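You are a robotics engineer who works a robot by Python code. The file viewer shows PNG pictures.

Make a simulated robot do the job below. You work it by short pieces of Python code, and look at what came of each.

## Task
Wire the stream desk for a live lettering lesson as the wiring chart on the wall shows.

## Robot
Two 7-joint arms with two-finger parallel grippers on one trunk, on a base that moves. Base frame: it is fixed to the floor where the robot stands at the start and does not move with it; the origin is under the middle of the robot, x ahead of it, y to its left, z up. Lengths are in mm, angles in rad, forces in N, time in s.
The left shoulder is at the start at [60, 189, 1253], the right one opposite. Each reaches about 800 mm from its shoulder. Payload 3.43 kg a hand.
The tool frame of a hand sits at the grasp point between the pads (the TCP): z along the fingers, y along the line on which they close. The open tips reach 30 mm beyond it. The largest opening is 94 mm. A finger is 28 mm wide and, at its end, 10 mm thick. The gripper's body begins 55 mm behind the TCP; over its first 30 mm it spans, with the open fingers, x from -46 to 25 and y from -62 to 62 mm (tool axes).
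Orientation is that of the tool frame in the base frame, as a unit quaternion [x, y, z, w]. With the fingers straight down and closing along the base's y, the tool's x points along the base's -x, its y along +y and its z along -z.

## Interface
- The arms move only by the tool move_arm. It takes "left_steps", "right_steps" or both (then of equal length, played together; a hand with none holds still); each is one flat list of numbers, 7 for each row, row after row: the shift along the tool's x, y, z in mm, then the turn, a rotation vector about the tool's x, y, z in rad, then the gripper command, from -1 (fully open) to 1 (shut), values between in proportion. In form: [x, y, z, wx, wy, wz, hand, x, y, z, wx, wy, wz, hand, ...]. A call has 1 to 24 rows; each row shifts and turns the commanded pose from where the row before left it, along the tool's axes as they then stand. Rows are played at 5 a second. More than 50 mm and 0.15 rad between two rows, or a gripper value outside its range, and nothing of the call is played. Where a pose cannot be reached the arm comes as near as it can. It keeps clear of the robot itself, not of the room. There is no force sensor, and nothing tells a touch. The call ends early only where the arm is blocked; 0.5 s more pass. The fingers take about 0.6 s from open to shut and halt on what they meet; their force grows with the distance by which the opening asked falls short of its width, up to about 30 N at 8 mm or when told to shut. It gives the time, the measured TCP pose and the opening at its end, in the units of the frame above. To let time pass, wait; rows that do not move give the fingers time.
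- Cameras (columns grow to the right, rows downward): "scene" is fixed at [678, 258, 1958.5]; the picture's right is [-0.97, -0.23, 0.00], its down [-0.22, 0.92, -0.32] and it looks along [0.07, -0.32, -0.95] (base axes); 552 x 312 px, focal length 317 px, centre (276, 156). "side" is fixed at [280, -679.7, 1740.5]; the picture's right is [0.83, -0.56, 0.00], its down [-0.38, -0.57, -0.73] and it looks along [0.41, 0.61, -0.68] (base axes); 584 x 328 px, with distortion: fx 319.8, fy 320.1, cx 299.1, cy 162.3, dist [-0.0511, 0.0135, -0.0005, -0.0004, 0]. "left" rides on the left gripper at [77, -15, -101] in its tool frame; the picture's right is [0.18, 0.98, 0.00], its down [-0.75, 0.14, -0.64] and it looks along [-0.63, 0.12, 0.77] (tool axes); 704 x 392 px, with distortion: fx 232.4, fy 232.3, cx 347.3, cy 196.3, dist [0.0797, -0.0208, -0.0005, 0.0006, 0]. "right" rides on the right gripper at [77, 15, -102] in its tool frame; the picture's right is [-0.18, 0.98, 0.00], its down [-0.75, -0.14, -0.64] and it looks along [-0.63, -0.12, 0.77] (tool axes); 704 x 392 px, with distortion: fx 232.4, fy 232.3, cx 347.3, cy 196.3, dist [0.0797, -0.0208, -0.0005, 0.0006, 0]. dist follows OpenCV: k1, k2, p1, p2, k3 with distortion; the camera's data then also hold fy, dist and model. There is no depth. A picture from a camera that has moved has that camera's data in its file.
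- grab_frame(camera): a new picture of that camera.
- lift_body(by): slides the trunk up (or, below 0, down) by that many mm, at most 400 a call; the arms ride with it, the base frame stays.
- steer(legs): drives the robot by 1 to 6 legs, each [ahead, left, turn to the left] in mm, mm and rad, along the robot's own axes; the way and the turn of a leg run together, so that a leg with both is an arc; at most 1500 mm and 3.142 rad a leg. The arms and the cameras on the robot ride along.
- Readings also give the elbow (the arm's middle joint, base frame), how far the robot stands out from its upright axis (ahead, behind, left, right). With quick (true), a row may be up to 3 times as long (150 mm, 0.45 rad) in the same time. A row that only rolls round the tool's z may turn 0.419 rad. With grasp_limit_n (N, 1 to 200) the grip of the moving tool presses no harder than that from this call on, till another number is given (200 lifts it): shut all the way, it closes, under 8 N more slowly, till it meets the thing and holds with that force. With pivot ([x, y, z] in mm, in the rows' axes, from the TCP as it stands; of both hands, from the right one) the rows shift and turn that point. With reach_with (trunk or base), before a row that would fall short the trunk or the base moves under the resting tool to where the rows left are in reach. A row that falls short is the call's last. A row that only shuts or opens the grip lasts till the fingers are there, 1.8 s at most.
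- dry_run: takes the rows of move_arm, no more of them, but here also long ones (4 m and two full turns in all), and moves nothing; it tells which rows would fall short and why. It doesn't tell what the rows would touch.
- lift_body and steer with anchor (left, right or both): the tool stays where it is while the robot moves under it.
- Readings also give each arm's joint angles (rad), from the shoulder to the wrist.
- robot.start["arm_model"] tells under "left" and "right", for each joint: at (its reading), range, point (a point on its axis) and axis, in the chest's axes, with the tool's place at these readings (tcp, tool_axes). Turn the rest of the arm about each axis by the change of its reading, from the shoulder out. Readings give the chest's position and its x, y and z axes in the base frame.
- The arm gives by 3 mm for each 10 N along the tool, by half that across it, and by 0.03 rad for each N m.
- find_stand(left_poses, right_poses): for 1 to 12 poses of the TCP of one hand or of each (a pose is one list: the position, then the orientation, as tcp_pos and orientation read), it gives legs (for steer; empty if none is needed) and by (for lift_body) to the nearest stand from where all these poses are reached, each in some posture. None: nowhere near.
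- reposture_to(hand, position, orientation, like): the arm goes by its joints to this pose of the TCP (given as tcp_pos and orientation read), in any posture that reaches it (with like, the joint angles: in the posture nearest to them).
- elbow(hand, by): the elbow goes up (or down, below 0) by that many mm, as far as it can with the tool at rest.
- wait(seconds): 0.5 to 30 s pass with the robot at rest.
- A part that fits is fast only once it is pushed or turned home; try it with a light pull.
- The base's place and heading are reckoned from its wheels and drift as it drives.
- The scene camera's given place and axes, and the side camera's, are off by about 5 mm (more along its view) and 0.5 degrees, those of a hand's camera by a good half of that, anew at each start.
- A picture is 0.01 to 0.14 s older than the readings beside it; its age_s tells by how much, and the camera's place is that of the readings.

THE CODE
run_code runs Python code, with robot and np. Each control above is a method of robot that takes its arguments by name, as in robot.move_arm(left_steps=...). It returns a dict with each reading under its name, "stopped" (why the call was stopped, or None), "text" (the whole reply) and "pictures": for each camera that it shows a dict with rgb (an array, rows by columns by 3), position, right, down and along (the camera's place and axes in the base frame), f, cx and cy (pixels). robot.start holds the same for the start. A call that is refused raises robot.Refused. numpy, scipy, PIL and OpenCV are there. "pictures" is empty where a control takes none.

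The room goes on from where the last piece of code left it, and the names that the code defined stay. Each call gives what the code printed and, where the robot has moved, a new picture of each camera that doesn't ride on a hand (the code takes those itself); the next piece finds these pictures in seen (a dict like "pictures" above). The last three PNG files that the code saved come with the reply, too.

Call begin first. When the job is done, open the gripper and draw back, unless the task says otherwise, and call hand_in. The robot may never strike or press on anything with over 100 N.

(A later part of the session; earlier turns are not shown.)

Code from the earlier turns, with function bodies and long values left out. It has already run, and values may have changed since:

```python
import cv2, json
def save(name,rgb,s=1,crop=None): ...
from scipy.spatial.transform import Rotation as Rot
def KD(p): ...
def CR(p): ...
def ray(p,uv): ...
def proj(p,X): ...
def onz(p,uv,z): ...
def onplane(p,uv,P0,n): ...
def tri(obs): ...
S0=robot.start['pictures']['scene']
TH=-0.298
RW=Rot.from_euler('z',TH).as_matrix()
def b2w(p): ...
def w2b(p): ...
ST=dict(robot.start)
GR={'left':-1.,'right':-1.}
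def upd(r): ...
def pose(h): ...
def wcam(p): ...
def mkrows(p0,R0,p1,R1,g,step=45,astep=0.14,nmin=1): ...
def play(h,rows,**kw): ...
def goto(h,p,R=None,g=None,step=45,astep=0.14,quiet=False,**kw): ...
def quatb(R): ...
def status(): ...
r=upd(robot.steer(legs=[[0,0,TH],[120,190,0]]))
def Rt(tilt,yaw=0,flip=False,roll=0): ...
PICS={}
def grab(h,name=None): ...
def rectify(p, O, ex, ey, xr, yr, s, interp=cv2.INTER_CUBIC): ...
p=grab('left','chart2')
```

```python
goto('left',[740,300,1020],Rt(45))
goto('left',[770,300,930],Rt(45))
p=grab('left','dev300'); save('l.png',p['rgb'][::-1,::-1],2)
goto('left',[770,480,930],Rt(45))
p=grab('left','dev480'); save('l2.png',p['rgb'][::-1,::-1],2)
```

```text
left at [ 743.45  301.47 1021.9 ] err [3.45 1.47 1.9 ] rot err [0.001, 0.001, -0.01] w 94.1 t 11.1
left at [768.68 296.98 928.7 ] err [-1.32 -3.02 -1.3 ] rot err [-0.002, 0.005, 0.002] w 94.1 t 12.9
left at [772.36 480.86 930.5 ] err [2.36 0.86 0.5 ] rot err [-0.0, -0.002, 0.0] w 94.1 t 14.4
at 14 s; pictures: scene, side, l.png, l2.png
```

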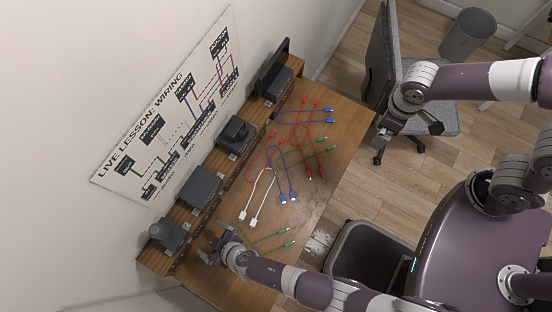

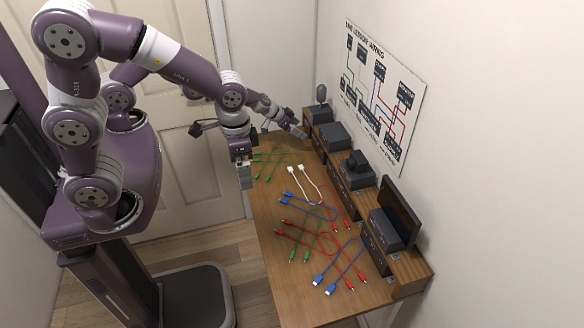

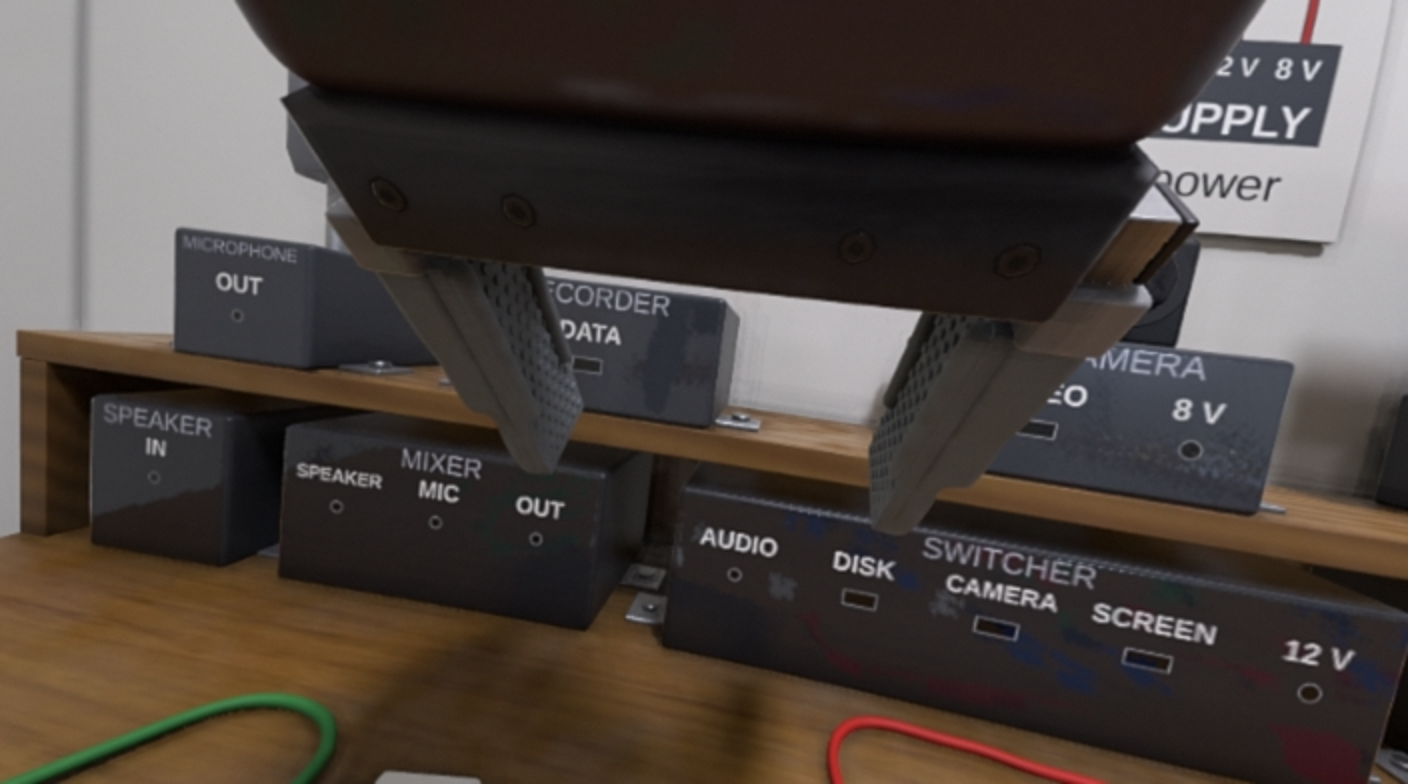

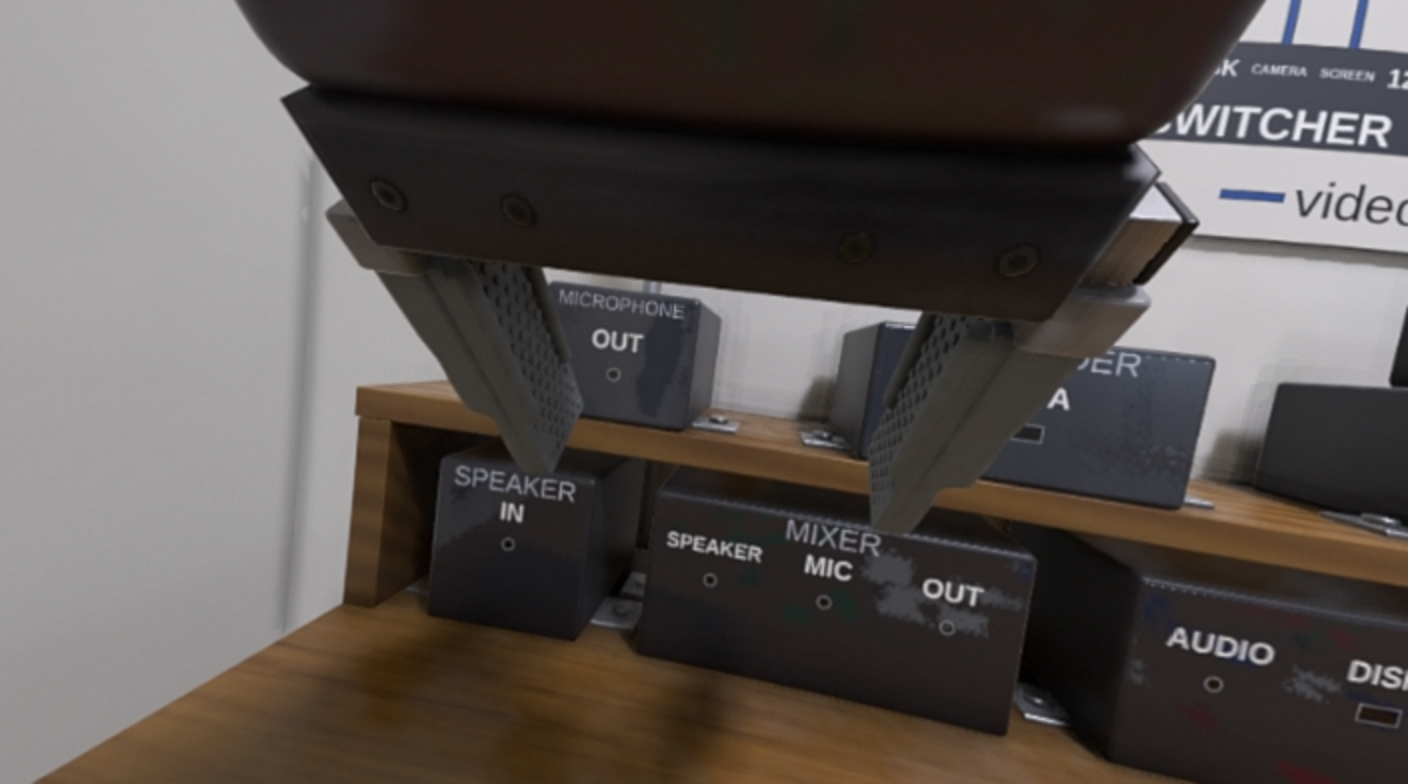

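```python
def rel(h,dp,drot=(0,0,0),n=1,g=None,**kw):
    p0,R0=pose(h)
    if g is not None: GR[h]=g
    R1=Rot.from_rotvec(drot).as_matrix()@R0
    return play(h,mkrows(p0,R0,p0+np.array(dp,float),R1,GR[h],nmin=n),**kw)
TEST=[]
Rref=Rt(45)
for d in [(0,0,0),(0,0,0),(0,-1,0),(0,-1,0),(0,-1,0),(0,1,0),(0,1,0),(0,1,0),(0,0,1),(0,0,1),(0,0,-1),(0,0,-1),(0,-20,0),(0,20,0),(0,-20,0),(0,20,0)]:
    rel('left',d); p,R=pose('left'); pic=grab('left'); TEST.append(pic)
    print(d,p,np.round(Rot.from_matrix(R@Rref.T).as_rotvec()*1000,1),pic['position'],b2w(ST['chest position']),ST['t'])
```

```text
(0, 0, 0) [772.23 480.93 930.5 ] [ 0.7 -0.7  2.9] [646.41 466.55 946.6 ] [ 118.99  193.99 1255.  ] 14.9
(0, 0, 0) [772.38 480.77 930.5 ] [ 0.7 -0.7  2.9] [646.46 466.36 946.7 ] [ 119.05  193.79 1255.  ] 15.1
(0, -1, 0) [770.27 478.45 928.8 ] [ 1.1 -3.2  2.7] [644.02 464.46 946.5 ] [ 119.02  193.89 1255.  ] 16.1
(0, -1, 0) [770.11 480.7  931.6 ] [ 2.9 -3.   3.5] [642.96 465.5  948.5 ] [ 120.42  193.07 1250.4 ] 16.8
(0, -1, 0) [769.91 480.64 931.6 ] [ 1.1 -3.2  2.7] [642.77 465.44 948.5 ] [ 118.9   192.91 1251.4 ] 17.0
(0, 1, 0) [770.01 479.31 931.8 ] [ 0.7 -0.7  2.9] [644.37 466.03 948.4 ] [ 119.    194.62 1254.  ] 17.6
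(0, 1, 0) [770.63 481.38 932.3 ] [ 3.2 -4.8  3.6] [644.36 467.08 948.8 ] [ 118.91  194.59 1253.9 ] 17.9
(0, 1, 0) [768.99 481.61 931.8 ] [ 1.1 -3.2  2.7] [643.84 469.11 949.3 ] [ 119.42  194.64 1255.7 ] 18.4
(0, 0, 1) [770.51 483.12 932.1 ] [ 3.2 -4.8  3.6] [642.56 469.87 949.8 ] [ 119.42  194.64 1255.6 ] 18.9
(0, 0, 1) [770.36 483.28 933.2 ] [ 1.1 -3.2  2.7] [643.16 468.28 952.1 ] [ 119.22  194.27 1250.4 ] 19.6
(0, 0, -1) [769.03 482.15 931.8 ] [ 1.5 -0.5  1. ] [642.91 468.41 950.5 ] [ 119.5   194.35 1250.5 ] 20.0
(0, 0, -1) [768.19 482.51 931.3 ] [ 1.6 -1.3  0.8] [642.55 469.56 948.7 ] [ 121.   194.6 1251.6] 20.7
(0, -20, 0) [769.3  463.92 931.4 ] [ 1.1 -3.2  2.7] [642.3  450.65 948.6 ] [ 120.94  193.75 1253.4 ] 21.2
(0, 20, 0) [768.42 483.11 932.9 ] [-0.2 -1.6  0. ] [642.61 469.36 949.2 ] [ 118.8   194.24 1252.8 ] 21.8
(0, -20, 0) [771.37 463.3  932.4 ] [ 0.  -3.4  0.1] [644.76 449.1  949.3 ] [ 119.85  192.89 1253.6 ] 22.5
(0, 20, 0) [768.97 483.38 932.3 ] [-0.3 -0.8  0.3] [643.03 469.7  948.4 ] [ 119.8  193.4 1253.6] 23.2
at 23 s; pictures: scene, side
```

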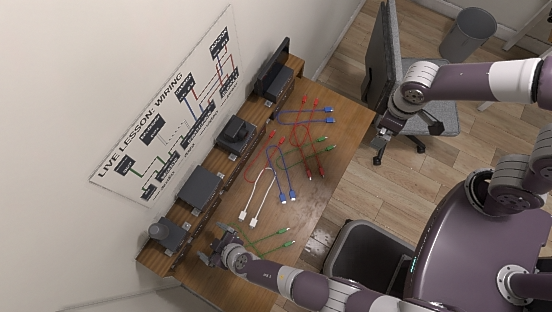

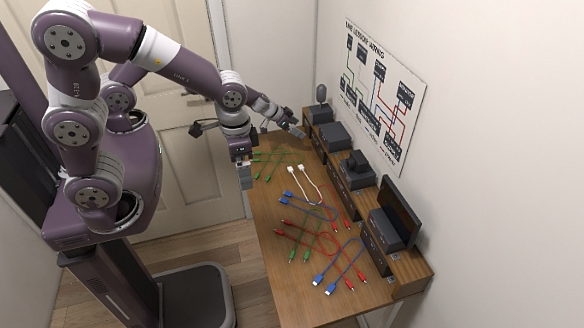

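```python
from scipy.optimize import least_squares
def gray(p): return cv2.cvtColor(np.asarray(p['rgb']),cv2.COLOR_RGB2GRAY)
p0=TEST[0]
def unflip(uv): return np.array([704-uv[0]/2-0.5,392-uv[1]/2-0.5])
pts=np.array([unflip(x) for x in [(617,341),(512,513),(714,548),(828,570),(953,593),(1220,646),(515,484),(1060,400),(1260,197),(1330,130),(718,423),(1040,705),(360,400),(620,612),(1378,715)]],np.float32)
g0=gray(p0)
for t in TEST:
    q,s,e=cv2.calcOpticalFlowPyrLK(g0,gray(t),pts,None,winSize=(21,21),maxLevel=3,criteria=(3,50,0.001))
    d=q-pts
    print(d[3],d[0],d[5],d[8],d[9],'|',t['position']-p0['position'])
```

```text
[0. 0.] [0. 0.] [0. 0.] [0. 0.] [0. 0.] | [0. 0. 0.]
[ 0.2  -0.09] [ 0.31 -0.1 ] [ 0.2  -0.09] [0.5 0. ] [ 0.19 -0.  ] | [ 0.06 -0.19  0.1 ]
[1.41 0.99] [0.92 0.42] [2.52 1.22] [-0.32 -0.01] [1.87 0.02] | [-2.39 -2.09 -0.1 ]
[2.21 0.86] [ 0.99 -0.49] [5.05 1.44] [ 7.22 -0.95] [ 4.18 -1.42] | [-3.44 -1.06  1.9 ]
[2.39 0.15] [ 1.16 -1.21] [5.5  0.79] [ 6.3  -1.67] [ 4.59 -2.04] | [-3.63 -1.12  1.9 ]
[ 2.07 -0.35] [ 0.73 -1.69] [5.09 0.14] [-0.29 -2.52] [ 4.24 -2.57] | [-2.04 -0.52  1.8 ]
[ 1.14 -0.65] [ 0.08 -1.73] [ 3.64 -0.23] [ 8.38 -1.76] [ 3.16 -2.37] | [-2.04  0.52  2.2 ]
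[-0.79 -0.86] [-1.79 -2.02] [ 1.59 -0.39] [-1.84 -2.49] [ 1.71 -2.56] | [-2.56  2.56  2.7 ]
[-1.6  -1.81] [-2.74 -3.1 ] [ 0.81 -1.47] [-1.11 -3.41] [ 1.23 -3.61] | [-3.84  3.32  3.2 ]
[-1.75 -2.58] [-3.04 -3.83] [ 0.71 -2.4 ] [ 0.05 -4.12] [ 1.12 -4.4 ] | [-3.25  1.72  5.5 ]
[-1.35 -2.23] [-2.77 -3.66] [ 1.43 -1.95] [-1.08 -4.03] [ 1.59 -4.25] | [-3.5   1.85  3.9 ]
[-1.67  0.09] [-3.37 -1.88] [2.02 1.  ] [-0.99 -2.65] [ 2.29 -2.93] | [-3.85  3.    2.1 ]
[18.62  3.57] [15.5   0.14] [28.18  5.89] [18.23 -1.8 ] [21.7  -2.13] | [ -4.11 -15.91   2.  ]
[-0.13 -0.96] [-1.7  -2.34] [ 2.99 -0.67] [ 1.77 -3.31] [ 2.65 -3.6 ] | [-3.79  2.81  2.6 ]
[20.19  3.36] [17.52  0.51] [28.78  5.12] [17.46 -1.14] [21.05 -1.18] | [ -1.65 -17.45   2.7 ]
[-3.43 -0.53] [-4.83 -1.93] [-0.69 -0.08] [ 3.26 -2.52] [ 0.05 -3.17] | [-3.37  3.15  1.8 ]
at 23 s; pictures: none, as the robot has not moved
```

```python
MAPP=[PICS['dev300'],PICS['dev480']]
for P,R in [([790,540,900],Rt(40,10)),([790,450,890],Rt(40,0)),([790,380,950],Rt(45,15)),([790,380,890],Rt(40,-20)),([790,300,890],Rt(40,10)),([785,230,890],Rt(40,-10)),([785,200,960],Rt(45,0)),([780,150,900],Rt(40,-20))]:
    goto('left',P,R); MAPP.append(grab('left'))
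goto('left',[680,420,1020],Rt(30))
ims=[p['rgb'][::-1,::-1] for p in MAPP[2:]]
save('m.png',np.vstack([np.hstack(ims[i:i+2]) for i in range(0,8,2)]))
```

```text
left at [791.87 537.91 900.4 ] err [ 1.87 -2.09  0.4 ] rot err [-0.001, -0.006, 0.001] w 94.1 t 24.3
left at [790.45 446.46 890.3 ] err [ 0.45 -3.54  0.3 ] rot err [0.008, 0.002, 0.004] w 94.1 t 25.2
left at [788.3  378.54 949.  ] err [-1.7  -1.46 -1.  ] rot err [-0.003, 0.005, -0.003] w 94.1 t 26.1
left at [790.55 386.55 888.7 ] err [ 0.55  6.55 -1.3 ] rot err [-0.004, -0.003, -0.009] w 94.1 t 27.6
left at [788.18 300.25 892.8 ] err [-1.82  0.25  2.8 ] rot err [0.003, -0.003, 0.005] w 94.1 t 29.0
left at [783.73 228.58 887.1 ] err [-1.27 -1.42 -2.9 ] rot err [-0.0, 0.005, -0.0] w 94.1 t 30.5
left at [787.02 200.83 959.8 ] err [ 2.02  0.83 -0.2 ] rot err [-0.003, -0.004, 0.001] w 94.1 t 31.5
left at [781.45 151.2  899.4 ] err [ 1.45  1.2  -0.6 ] rot err [0.002, -0.001, 0.0] w 94.1 t 32.7
left at [ 678.59  422.04 1022.4 ] err [-1.41  2.04  2.4 ] rot err [-0.001, -0.002, 0.0] w 94.1 t 34.7
at 35 s; pictures: scene, side, m.png
```

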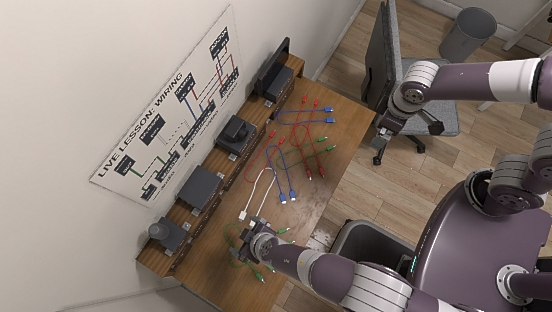

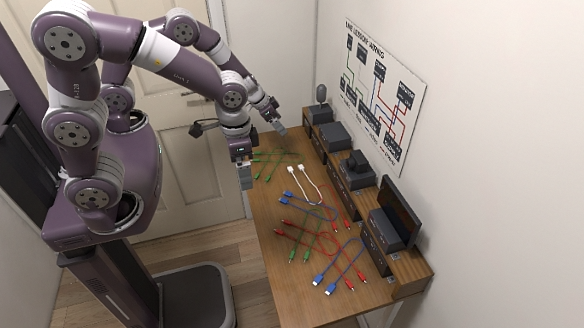

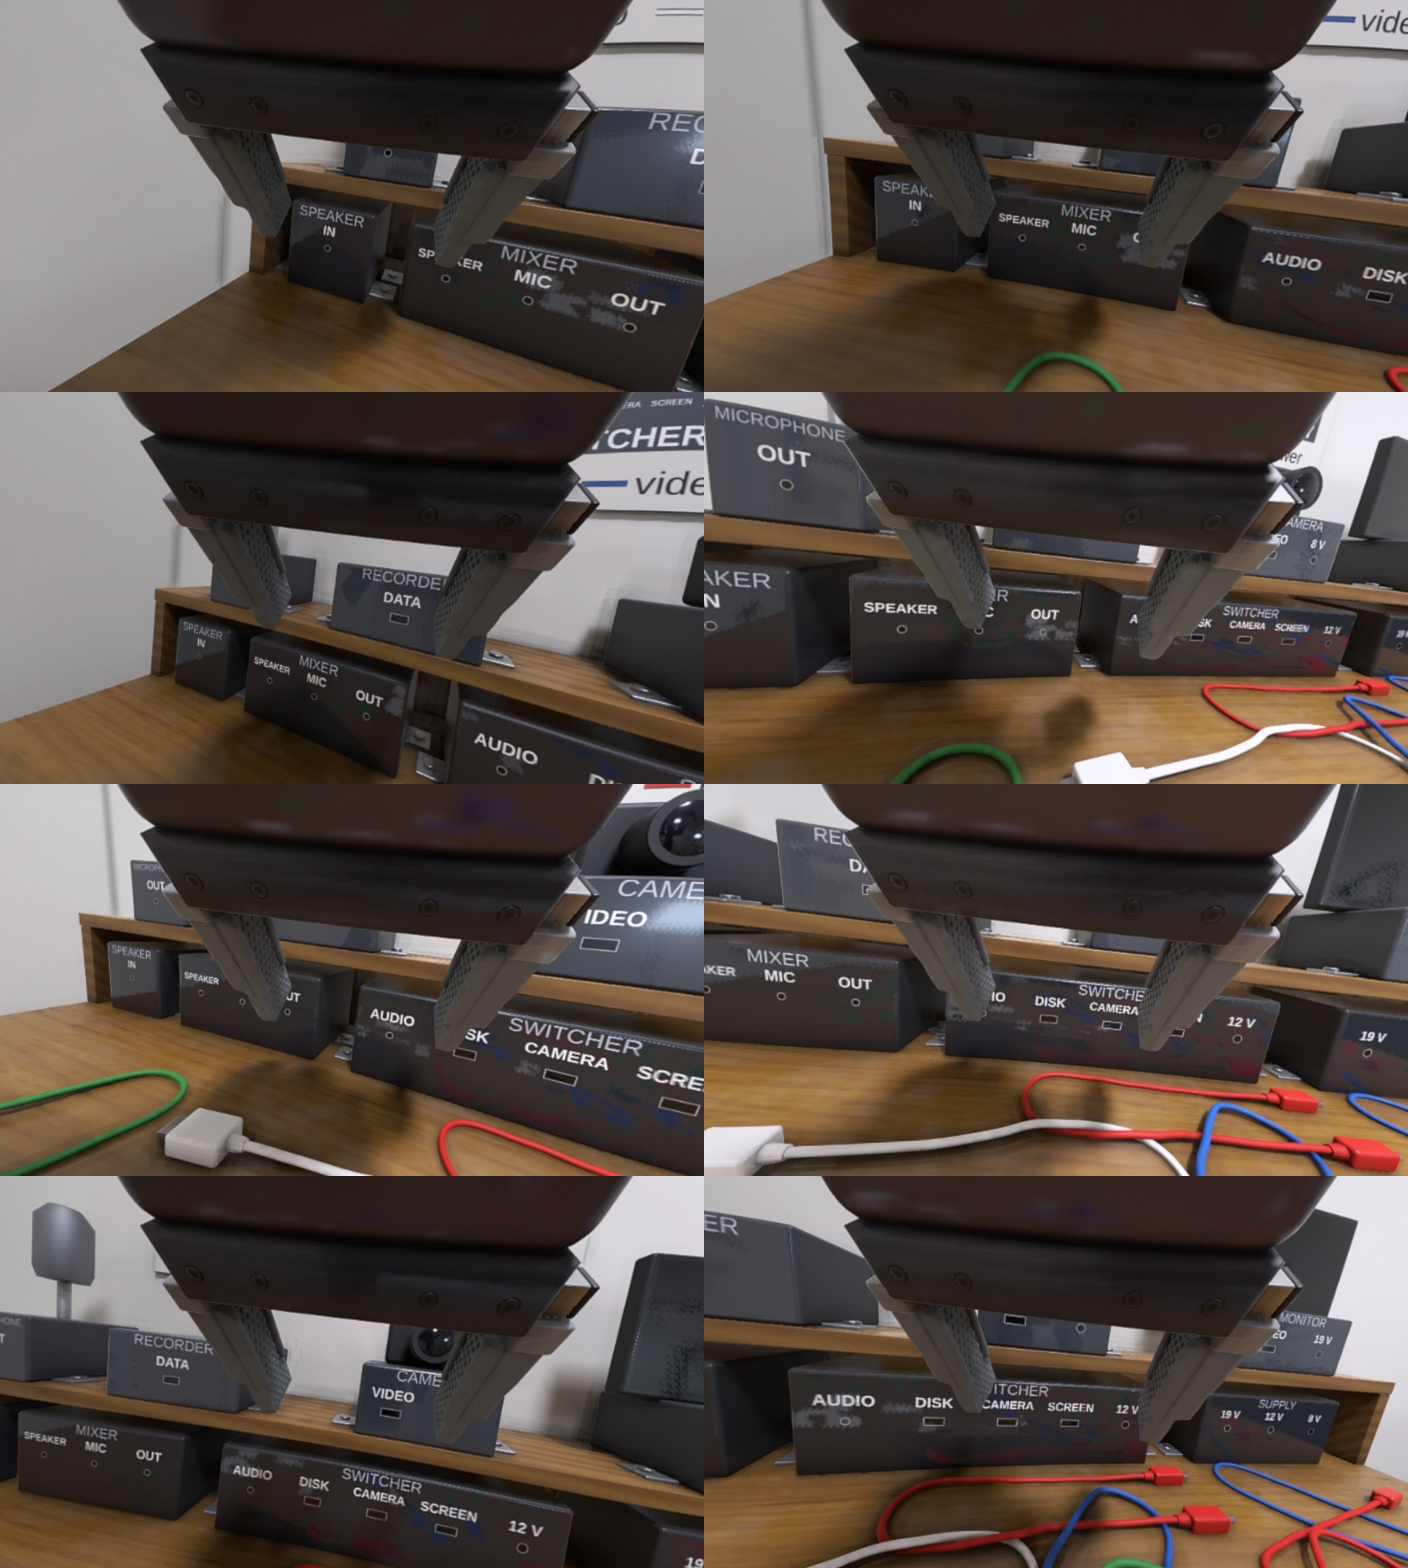

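```python
goto('right',[700,20,1050],Rt(45))
MAPR=[]
for P,R in [([770,180,930],Rt(45,10)),([780,100,900],Rt(40,20)),([780,60,960],Rt(45,0)),([780,20,890],Rt(40,-10)),([770,-60,940],Rt(45,15)),([775,-100,890],Rt(40,0)),([775,-130,960],Rt(45,-15)),([770,-180,900],Rt(40,10))]:
    goto('right',P,R); MAPR.append(grab('right'))
goto('right',[680,-50,1020],Rt(30))
ims=[p['rgb'][::-1,::-1] for p in MAPR]
save('m2.png',np.vstack([np.hstack(ims[i:i+2]) for i in range(0,8,2)]))
```

```text
right at [ 701.41   20.44 1044.7 ] err [ 1.41  0.44 -5.3 ] rot err [-0.0, 0.007, 0.003] w 94.0 t 37.1
right at [769.73 178.78 934.7 ] err [-0.27 -1.22  4.7 ] rot err [-0.001, -0.007, -0.007] w 94.0 t 39.2
right at [781.67 102.11 900.4 ] err [1.67 2.11 0.4 ] rot err [0.002, 0.0, 0.003] w 94.0 t 40.3
right at [779.72  59.77 960.1 ] err [-0.28 -0.23  0.1 ] rot err [0.001, -0.001, 0.003] w 94.0 t 42.2
right at [778.86  21.01 890.7 ] err [-1.14  1.01  0.7 ] rot err [-0.003, 0.003, 0.003] w 94.0 t 43.0
right at [769.1  -63.69 939.2 ] err [-0.9  -3.69 -0.8 ] rot err [-0.0, -0.005, -0.001] w 94.0 t 44.3
right at [775.26 -97.05 891.4 ] err [0.26 2.95 1.4 ] rot err [0.003, -0.003, 0.002] w 94.0 t 45.7
right at [ 775.11 -130.26  958.9 ] err [ 0.11 -0.26 -1.1 ] rot err [-0.002, 0.008, -0.003] w 94.0 t 46.5
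right at [ 772.51 -179.7   902.5 ] err [2.51 0.3  2.5 ] rot err [0.002, -0.003, -0.004] w 94.0 t 47.8
right at [ 679.86  -49.36 1018.4 ] err [-0.14  0.64 -1.6 ] rot err [-0.001, 0.0, 0.007] w 94.0 t 49.4
at 49 s; pictures: scene, side, m2.png
```

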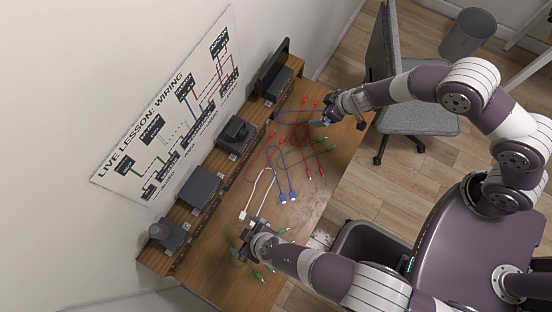

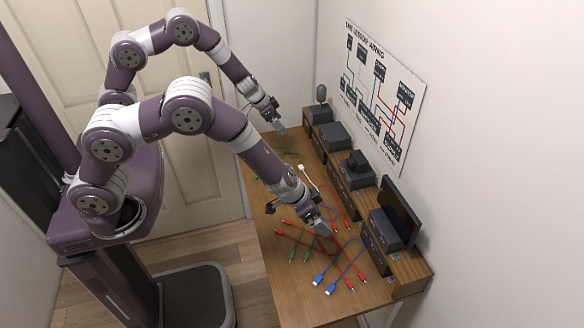

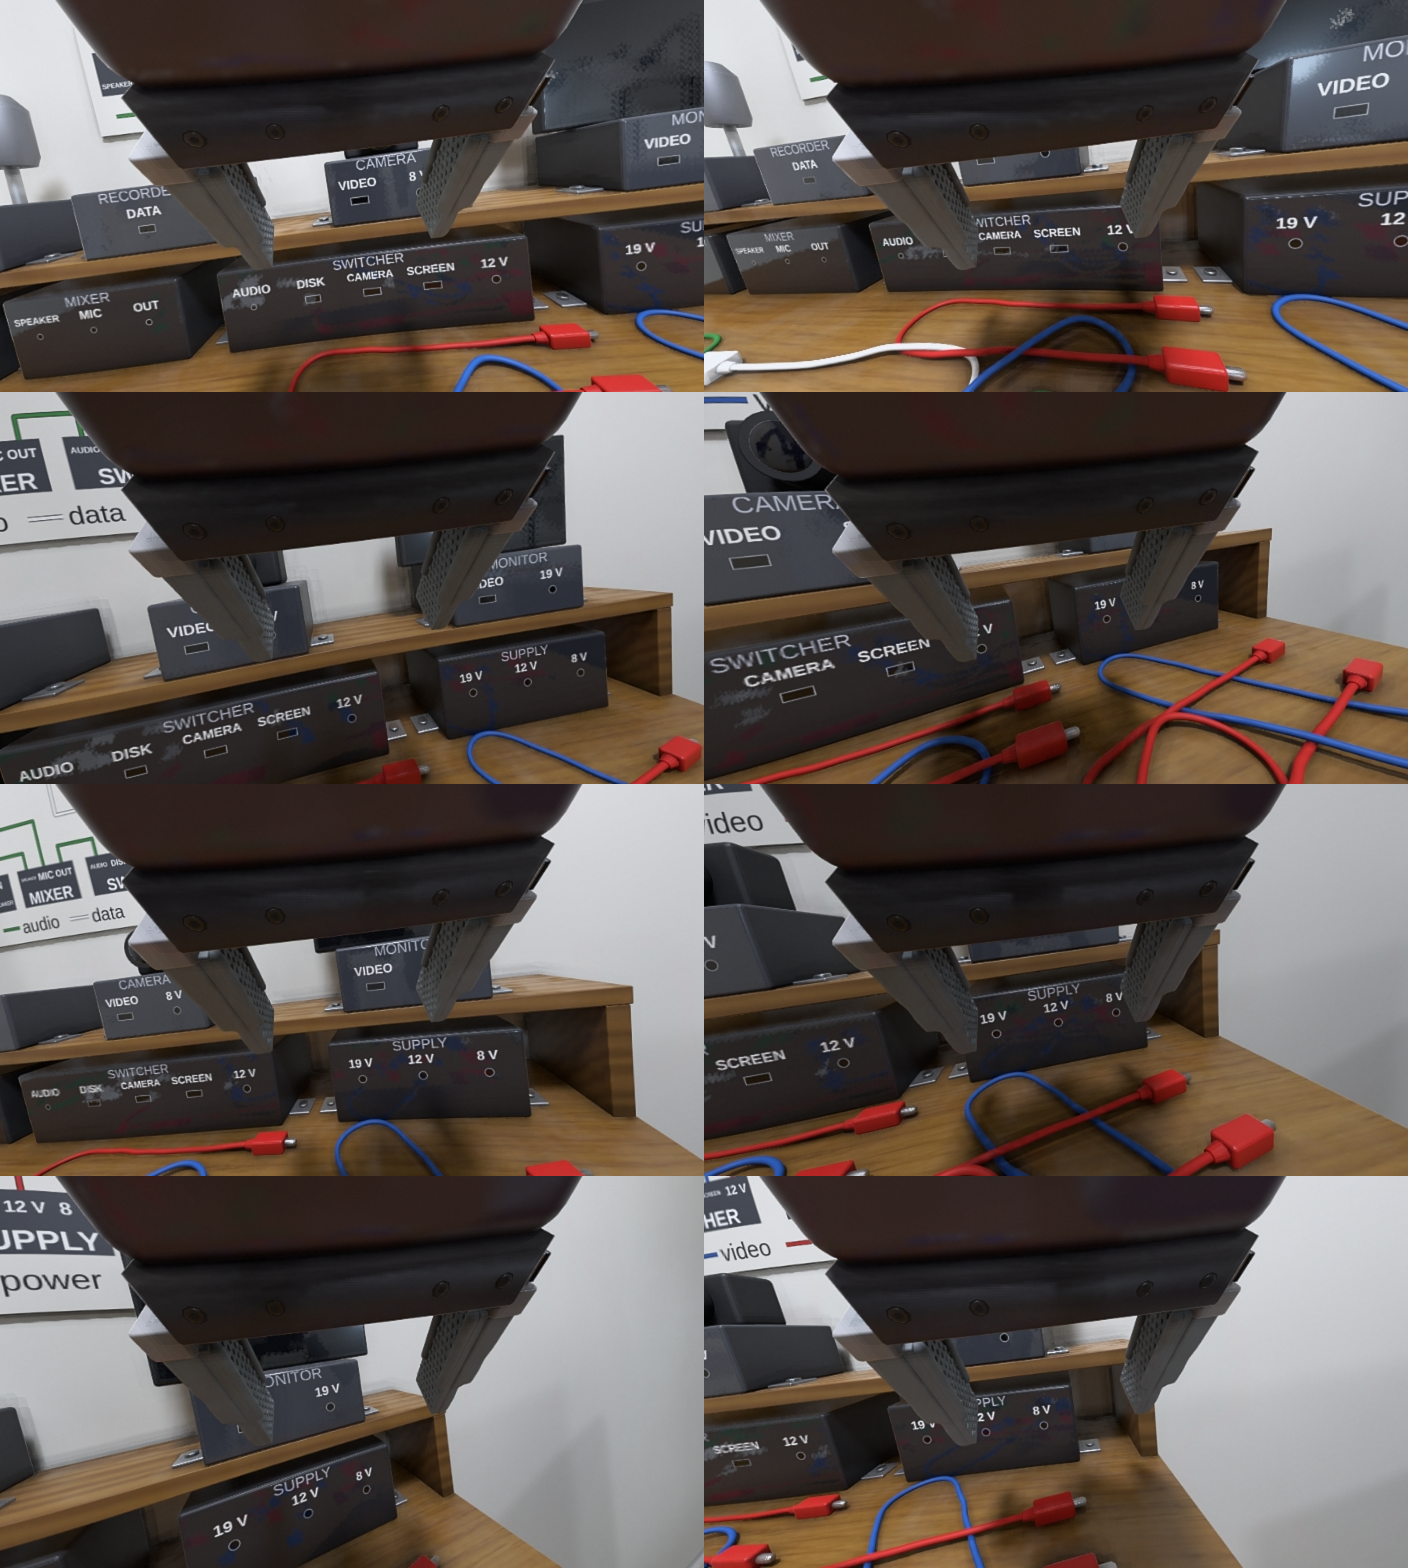

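```python
TOPL=[];TOPR=[]
for P in [[620,520,980],[620,400,980],[620,280,980],[690,300,960],[690,450,960]]:
    goto('left',P,Rt(0),quiet=True); TOPL.append(grab('left'))
goto('left',[620,480,1020],Rt(15))
for P in [[620,-120,980],[620,0,980],[620,120,980],[700,150,960],[700,20,960],[700,-100,960]]:
    goto('right',P,Rt(0),quiet=True); TOPR.append(grab('right'))
goto('right',[620,-80,1020],Rt(15))
# masks of the open gripper (upright picture coordinates)
def polymask(poly):
    m=np.zeros((392,704),np.uint8); cv2.fillPoly(m,[np.round(np.array(poly)).astype(np.int32)],1); return m
MOPEN={}
MOPEN['left']=cv2.dilate(polymask(np.array([(145,784),(270,630),(248,610),(212,560),(255,485),(290,428),(325,420),(440,295),(470,292),(498,252),(535,252),(540,340),(522,400),(497,470),(868,517),(828,385),(857,310),(880,312),(915,365),(945,375),(1030,508),(1080,570),(1068,585),(1126,687),(1105,700),(1172,784)])/2),np.ones((7,7)))
MOPEN['right']=cv2.dilate(polymask(np.array([(243,784),(325,680),(300,663),(318,630),(305,630),(340,570),(335,550),(362,508),(385,500),(463,372),(490,362),(520,312),(545,308),(576,378),(545,500),(912,458),(876,375),(861,330),(863,252),(895,245),(930,285),(965,292),(1045,415),(1105,418),(1152,462),(1118,522),(1165,585),(1145,615),(1290,784)])/2),np.ones((7,7)))
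for p in MAPP+TOPL+TEST: p['hand']='left'
for p in MAPR+TOPR: p['hand']='right'
def ortho(ps,z=808,ur=(900,500),vr=(650,-260),s=2):
    best=None
    for p in ps:
        im=rectify(p,[0,0,z],[0,1,0],[1,0,0],vr,ur,s)
        q=dict(p); q['rgb']=(1-MOPEN[p['hand']]).astype(np.float32)
        m=rectify(q,[0,0,z],[0,1,0],[1,0,0],vr,ur,s,cv2.INTER_LINEAR)>0.99
        V,U=np.meshgrid(np.arange(vr[0],vr[1],-1/s),np.arange(ur[0],ur[1],-1/s))
        sc=m/(1+((U-p['position'][0]-50)**2+(V-p['position'][1])**2))
        if best is None: best=sc;out=im.copy();out[~m]=0
        else:
            k=sc>best; out[k]=im[k]; best=np.maximum(best,sc)
    return out
def grid(im,ur,vr,s,st=50):
    im=np.ascontiguousarray(im).copy()
    for u in range(int(np.ceil(ur[1]/st)*st),int(ur[0])+1,st):
        y=int((ur[0]-u)*s); cv2.line(im,(0,y),(12,y),(255,255,0),1); cv2.putText(im,str(u),(14,y+4),0,0.45,(255,255,0),1)
    for v in range(int(np.ceil(vr[1]/st)*st),int(vr[0])+1,st):
        x=int((vr[0]-v)*s); cv2.line(im,(x,0),(x,12),(255,255,0),1); cv2.putText(im,str(v),(x-12,26),0,0.45,(255,255,0),1)
        for u in range(int(np.ceil(ur[1]/st)*st),int(ur[0])+1,st): cv2.drawMarker(im,(x,int((ur[0]-u)*s)),(255,255,0),0,5,1)
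    return im
save('ortho.png',grid(ortho(TOPL+TOPR),(900,500),(650,-260),2))
```

```text
left at [ 621.2  481.2 1017.9] err [ 1.2  1.2 -2.1] rot err [-0.008, -0.001, 0.003] w 94.1 t 54.1
right at [ 621.81  -79.01 1017.5 ] err [ 1.81  0.99 -2.5 ] rot err [0.001, 0.0, -0.004] w 94.0 t 60.2
at 60 s; pictures: scene, side, ortho.png
```

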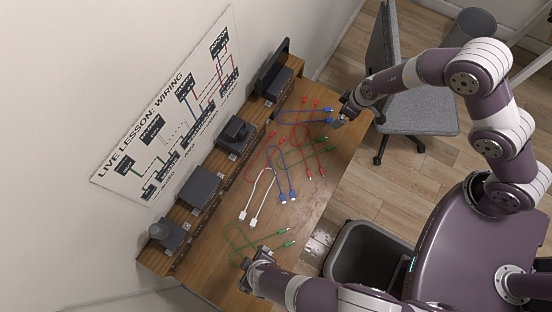

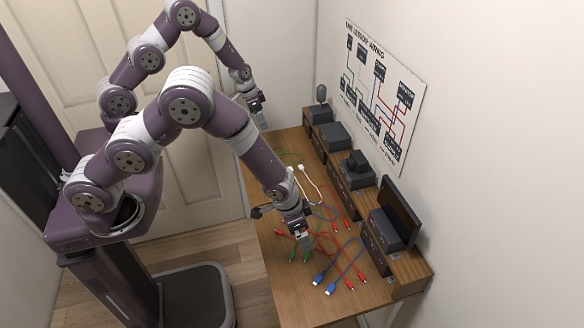

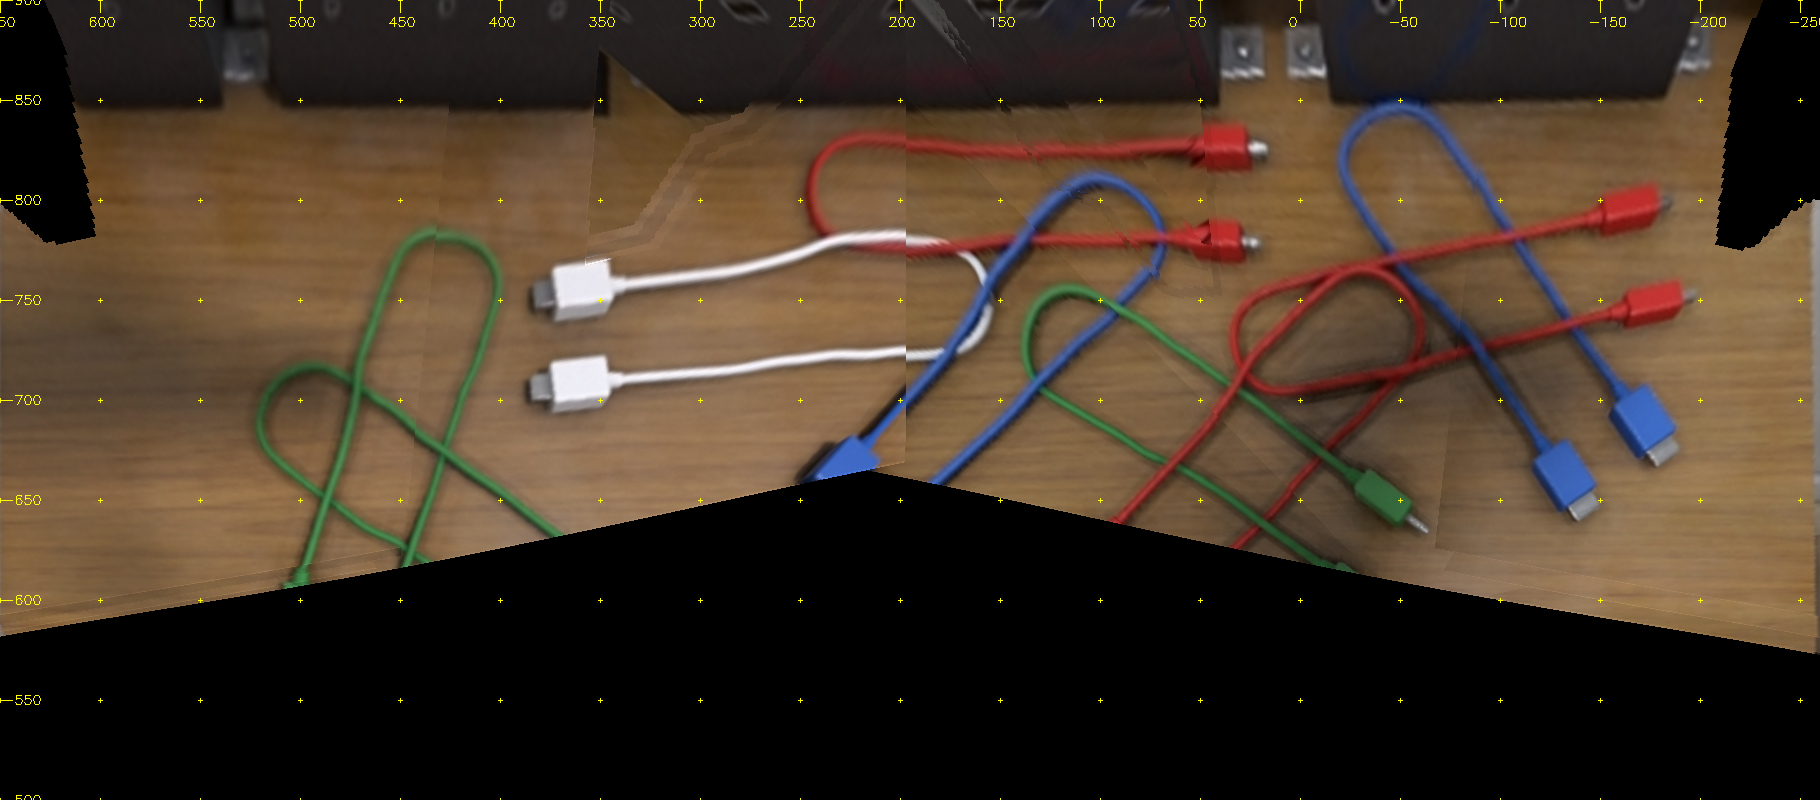

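```python
for p in TOPL+TOPR: print(p['tcp'][0],p['tcp'][1][:,2],p['position'],p['along'])
status()
r=robot.dry_run(left_steps=[float(x) for row in mkrows(*pose('left'),np.array([620,400,900.]),Rt(0),-1,step=500,astep=1) for x in row]);print(r['text'])
```

```text
[ 646.3   469.97 1002.6 ] [ 0.27 -0.02 -0.96] [ 545.12  458.46 1080.9 ] [ 0.81  0.1  -0.57]
[ 644.69  467.7  1001.5 ] [ 0.26 -0.02 -0.97] [ 544.32  456.64 1080.5 ] [ 0.81  0.1  -0.58]
[ 642.35  461.02 1000.6 ] [ 0.26 -0.02 -0.97] [ 541.75  448.64 1078.3 ] [ 0.81  0.1  -0.58]
[643.44 457.48 997.8 ] [ 0.25 -0.03 -0.97] [ 543.38  445.37 1079.6 ] [ 0.8   0.1  -0.59]
[643.52 456.88 999.3 ] [ 0.25 -0.03 -0.97] [ 543.77  445.49 1077.4 ] [ 0.8   0.1  -0.59]
[647.82 -85.04 999.2 ] [ 0.27  0.01 -0.96] [ 546.4   -72.26 1074.9 ] [ 0.81 -0.11 -0.57]
[642.92 -78.28 995.5 ] [ 0.25  0.02 -0.97] [ 542.84  -65.09 1074.3 ] [ 0.8  -0.1  -0.59]
[639.76 -68.69 992.5 ] [ 0.24  0.02 -0.97] [ 540.24  -57.31 1071.2 ] [ 0.8 -0.1 -0.6]
[641.6  -62.06 992.8 ] [ 0.24  0.02 -0.97] [ 542.36  -51.95 1072.2 ] [ 0.8 -0.1 -0.6]
[641.39 -60.34 992.  ] [ 0.23  0.03 -0.97] [ 543.09  -50.26 1071.4 ] [ 0.79 -0.09 -0.6 ]
[646.57 -67.33 986.9 ] [ 0.21  0.04 -0.98] [ 548.28  -55.57 1069.4 ] [ 0.78 -0.09 -0.62]
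stopped None
t 60.2
left_tcp_pos [734.9, 277.6, 1018.3]
left_orientation [0.145, 0.981, -0.022, 0.128]
left_grip_width 94.1
left_joint angles [0.241, 0.857, -0.148, 1.967, -2.813, -0.222, 2.583]
left_elbow [530.6, 301.0, 1444.4]
right_tcp_pos [571.2, -258.1, 1017.5]
right_orientation [0.149, 0.98, -0.019, 0.129]
right_grip_width 94.0
right_joint angles [0.223, 0.871, -0.192, 2.016, -2.838, -0.197, 2.641]
right_elbow [388.9, -170.5, 1446.8]
trunk travel left (down, up) [-814.0, 176.0]
robot x, y, heading [168.9, 152.3, -0.288]
stands out [535.0, 264.0, 346.0, 338.0]
chest position [172.1, 148.8, 1241.1]
chest axes [[0.9582, -0.286, -0.0023], [0.286, 0.9582, 0.0], [0.0022, -0.0007, 1.0]]
right joints allow a turn about the tool's z of [0.349, -5.585]
left joints allow a turn about the tool's z of [5.585, -0.349]
left hand out of reach, approached as far as the arm can row 1 (row 1: joint 5 at its end (1 is at the shoulder); short by 28.0 mm and 0.122 rad)
right hand out of reach, approached as far as the arm can row 1 (row 1: joint 3, 5 at its end (1 is at the shoulder); short by 31.0 mm and 0.105 rad)
left hand would fall short: row 1 (row 1: joint 5 at its end (1 is at the shoulder); short by 133.0 mm and 0.244 rad; another posture of the arm reaches the last pose; with reach_with the robot looks for a place from which the rows are in reach)
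at 60 s; pictures: scene, side
```

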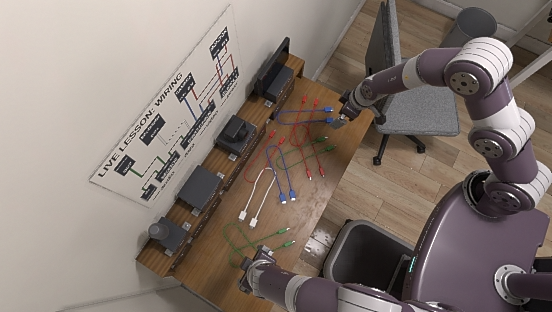

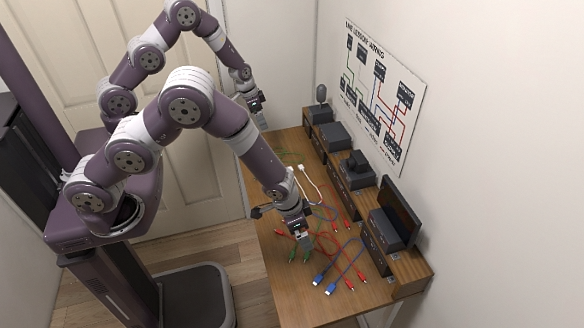

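```python
AM=robot.start['arm_model']
def fk_chest(h,q,allp=False):
    m=AM[h]; R=np.eye(3); t=np.zeros(3); pts=[];axs=[]
    for i in range(7):
        a=np.array(m['axis'][i]);a/=np.linalg.norm(a); c=np.array(m['point'][i])
        pts.append(R@c+t);axs.append(R@a)
        Ri=cv2.Rodrigues(a*(q[i]-m['at'][i]))[0]
        t=R@(c-Ri@c)+t; R=R@Ri
    p=R@np.array(m['tcp'])+t; Rr=R@np.array(m['tool_axes']).T
    return (p,Rr,np.array(pts),np.array(axs)) if allp else (p,Rr)
def chest(): return b2w(ST['chest position']), RW.T@np.array(ST['chest axes']).T
def fk(h,q,ch=None):
    c,Rc=ch or chest(); p,R,pts,axs=fk_chest(h,q,True); return c+Rc@p,Rc@R,c+pts@Rc.T,axs@Rc.T
def Q(h): return np.array(ST[h+'_joint angles'])
def ik(h,p,R,q0,ch=None,qpref=None,it=60,margin=0.03,fa=None):
    rg=np.array(AM[h]['range']); q=np.array(q0,float)
    for k in range(it):
        P,Rr,pts,axs=fk(h,q,ch)
        e=np.r_[(p-P)/300,cv2.Rodrigues(R@Rr.T)[0].ravel()]
        J=np.vstack([np.cross(axs,P-pts).T/300,axs.T])
        if fa is not None:
            J=np.vstack([J,[0,.02,.02,.02,0,0,0]]); e=np.r_[e,0.02*(np.pi-fa-q[1:4].sum())]
        free=np.ones(7)
        for _ in range(3):
            Jf=J*free; dq=np.linalg.solve(Jf.T@Jf+1e-4*np.eye(7),Jf.T@e)
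            bad=((q<=rg[:,0]+margin+1e-6)&(dq<0))|((q>=rg[:,1]-margin-1e-6)&(dq>0))
            if not bad.any():break
            free[bad]=0
        n=np.abs(dq).max()
        if n>0.3:dq*=0.3/n
        q=np.clip(q+dq,rg[:,0]+margin,rg[:,1]-margin)
        if n<1e-4:break
    P,Rr,_,_=fk(h,q,ch)
    return q,np.linalg.norm(P-p),np.linalg.norm(cv2.Rodrigues(R@Rr.T)[0])
for h in('left','right'):
    P,R,pts,_=fk(h,Q(h)); print(P-pose(h)[0],Rot.from_matrix(R@pose(h)[1].T).as_rotvec(),pts)
def toolpos(gp,R,zg=22): return np.array(gp,float)-R[:,2]*zg
for cu,cz in [(200,1300),(280,1250),(280,1350),(330,1300),(330,1400)]:
    ch=(np.array([cu,194,cz]),np.eye(3)); print('chest',cu,cz)
    for h,gp,yaw in [('left',[830,578,835],0),('left',[830,280,835],0),('left',[830,160,922],0),('right',[830,-143,835],0),('right',[830,122,835],0),('left',[595,500,808],160),('left',[600,350,808],-125),('left',[710,360,808],95),('right',[660,-130,808],-148),('right',[620,110,808],135),('right',[780,40,808],-90)]:
        R=Rt(35,yaw); q,e1,e2=ik(h,toolpos(gp,R),R,[0,0.9,0.2,1.7,np.radians(yaw)*0.9,-0.6,0],ch,fa=0.1)
        print('  ',h,gp,yaw,q,round(e1,1),round(e2,3))
```

```text
[ 0.09 -0.75  0.15] [-0. -0. -0.] [[ 177.99  382.93 1141.26]
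 [ 178.11  383.03 1241.26]
 [ 294.61  412.71 1345.05]
 [ 420.4   444.73 1442.75]
 [ 487.95  461.8  1380.85]
 [ 567.77  482.   1216.39]
 [ 585.98  481.41 1148.8 ]]
[-0.12  0.17  0.75] [ 0. -0. -0.] [[ 180.98    5.35 1141.56]
 [ 181.16    5.36 1241.56]
 [ 299.91  -20.43 1343.71]
 [ 423.82  -47.45 1445.33]
 [ 490.83  -62.12 1382.13]
 [ 568.18  -79.21 1216.15]
 [ 586.48  -79.1  1148.58]]
chest 200 1300
   left [830, 578, 835] 0 [ 0.42  1.77 -0.22  1.06 -1.41 -0.24  1.06] 0.1 0.0
   left [830, 280, 835] 0 [-0.23  1.7  -0.21  1.27  0.57 -0.25 -0.36] 0.0 0.0
   left [830, 160, 922] 0 [-0.47  1.52 -0.22  1.28  1.59 -0.26 -1.2 ] 0.1 0.0
   right [830, -143, 835] 0 [ 0.33  1.73 -0.22  1.18 -0.93 -0.23  0.65] 0.1 0.0
   right [830, 122, 835] 0 [-0.26  1.71 -0.22  1.25  0.65 -0.24 -0.42] 0.1 0.0
   left [595, 500, 808] 160 [ 0.16  1.83 -0.21  1.06  2.81 -1.04 -0.26] 0.1 0.0
   left [600, 350, 808] -125 [ 0.17  1.74 -0.21  1.34 -2.56 -0.82  0.26] 0.0 0.0
   left [710, 360, 808] 95 [-0.32  1.9  -0.21  0.84  2.46 -1.   -0.68] 0.1 0.0
   right [660, -130, 808] -148 [ 0.15  1.39  0.02  1.85 -2.83 -0.32 -0.53] 207.1 0.62
   right [620, 110, 808] 135 [-0.07  1.56 -0.32  2.1   2.83 -0.26  0.53] 186.3 0.739
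   right [780, 40, 808] -90 [-0.31  1.93 -0.08  0.46  2.52 -1.12 -0.91] 34.8 0.022
chest 280 1250
   left [830, 578, 835] 0 [ 0.49  1.48 -0.21  1.66 -0.7  -0.44  0.23] 0.0 0.0
   left [830, 280, 835] 0 [-0.28  1.26  0.17  1.61  0.33 -0.51 -0.06] 0.0 0.0
   left [830, 160, 922] 0 [-0.55  1.25 -0.21  1.78  0.99 -0.37 -0.49] 0.0 0.0
   right [830, -143, 835] 0 [ 0.39  1.43 -0.15  1.72 -0.49 -0.49  0.11] 0.0 0.0
   right [830, 122, 835] 0 [-0.31  1.31  0.08  1.65  0.37 -0.51 -0.06] 0.0 0.0
   left [595, 500, 808] 160 [ 0.19  1.46 -0.04  1.61  2.67 -0.71 -0.09] 0.0 0.0
   left [600, 350, 808] -125 [ 0.21  1.03  0.78  1.23 -2.48 -0.69  0.11] 0.0 0.0
   left [710, 360, 808] 95 [-0.38  1.57 -0.21  1.57  2.26 -0.73 -0.29] 0.0 0.0
   right [660, -130, 808] -148 [ 0.24  1.44 -0.17  2.12 -2.53  0.   -1.29] 125.6 0.471
   right [620, 110, 808] 135 [-0.06  1.57 -0.36  2.34  1.5   0.06  2.16] 148.1 0.453
   right [780, 40, 808] -90 [-0.36  1.66 -0.22  1.24  2.36 -0.87 -0.57] 0.1 0.0
chest 280 1350
   left [830, 578, 835] 0 [ 0.49  1.81 -0.21  1.31 -0.74 -0.41  0.28] 0.0 0.0
   left [830, 280, 835] 0 [-0.28  1.65  0.04  1.35  0.33 -0.51 -0.06] 0.0 0.0
   left [830, 160, 922] 0 [-0.55  1.54 -0.21  1.55  0.86 -0.41 -0.35] 0.0 0.0
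   right [830, -143, 835] 0 [ 0.39  1.78 -0.2   1.41 -0.51 -0.47  0.13] 0.0 0.0
   right [830, 122, 835] 0 [-0.31  1.69 -0.05  1.39  0.37 -0.5  -0.07] 0.0 0.0
   left [595, 500, 808] 160 [ 0.19  1.87 -0.21  1.32  2.7  -0.76 -0.12] 0.0 0.0
   left [600, 350, 808] -125 [ 0.21  1.48  0.58  0.98 -2.48 -0.69  0.11] 0.0 0.0
   left [710, 360, 808] 95 [-0.38  1.91 -0.21  1.16  2.32 -0.78 -0.37] 0.0 0.0
   right [660, -130, 808] -148 [ 0.14  1.73 -0.42  2.18 -2.83 -0.13 -0.56] 208.9 0.546
   right [620, 110, 808] 135 [-0.02  1.66  0.07  1.46  0.96  0.56  2.97] 35.0 0.056
   right [780, 40, 808] -90 [-0.36  2.11 -0.22  0.57  2.46 -1.02 -0.75] 0.3 0.001
chest 330 1300
   left [830, 578, 835] 0 [ 0.56  1.3   0.42  1.33 -0.65 -0.53  0.1 ] 0.0 0.0
   left [830, 280, 835] 0 [-0.32  1.02  0.97  1.05  0.38 -0.52 -0.07] 0.0 0.0
   left [830, 160, 922] 0 [-0.62  1.3  -0.13  1.83  0.76 -0.51 -0.16] 0.0 0.0
   right [830, -143, 835] 0 [ 0.45  1.13  0.77  1.15 -0.52 -0.52  0.09] 0.0 0.0
   right [830, 122, 835] 0 [-0.36  1.05  0.92  1.07  0.42 -0.52 -0.07] 0.0 0.0
   left [595, 500, 808] 160 [ 0.22  1.19  0.84  1.02  2.64 -0.7  -0.08] 0.0 0.0
   left [600, 350, 808] -125 [ 0.25  0.99  1.27  0.78 -2.52 -0.69  0.1 ] 0.0 0.0
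   left [710, 360, 808] 95 [-0.43  1.41  0.37  1.26  2.2  -0.67 -0.14] 0.0 0.0
   right [660, -130, 808] -148 [ 0.15  1.67 -0.42  2.33 -2.83 -0.03 -0.58] 176.8 0.524
   right [620, 110, 808] 135 [-0.04  1.54 -0.11  2.18  1.44  0.08  2.07] 134.0 0.499
   right [780, 40, 808] -90 [-0.4   1.75 -0.21  1.33  2.26 -0.76 -0.38] 0.0 0.0
chest 330 1400
   left [830, 578, 835] 0 [ 0.56  1.89 -0.11  1.25 -0.67 -0.51  0.13] 0.0 0.0
   left [830, 280, 835] 0 [-0.32  1.52  0.68  0.84  0.38 -0.52 -0.07] 0.0 0.0
   left [830, 160, 922] 0 [-0.62  1.55 -0.01  1.48  0.74 -0.52 -0.13] 0.0 0.0
   right [830, -143, 835] 0 [ 0.45  1.63  0.42  0.99 -0.52 -0.52  0.09] 0.0 0.0
   right [830, 122, 835] 0 [-0.36  1.54  0.63  0.87  0.42 -0.52 -0.07] 0.0 0.0
   left [595, 500, 808] 160 [ 0.22  1.76  0.35  0.93  2.64 -0.7  -0.08] 0.0 0.0
   left [600, 350, 808] -125 [ 0.25  1.55  0.9   0.59 -2.52 -0.69  0.1 ] 0.0 0.0
   left [710, 360, 808] 95 [-0.43  2.04 -0.21  1.14  2.27 -0.71 -0.23] 0.0 0.0
   right [660, -130, 808] -148 [ 0.16  1.82 -0.42  2.17 -2.83 -0.02 -0.59] 192.2 0.519
   right [620, 110, 808] 135 [-0.04  1.72 -0.12  1.99  1.26  0.09  2.26] 146.5 0.491
   right [780, 40, 808] -90 [-0.4   2.2  -0.22  0.64  2.42 -0.92 -0.61] 0.2 0.0
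at 60 s; pictures: none, as the robot has not moved
```

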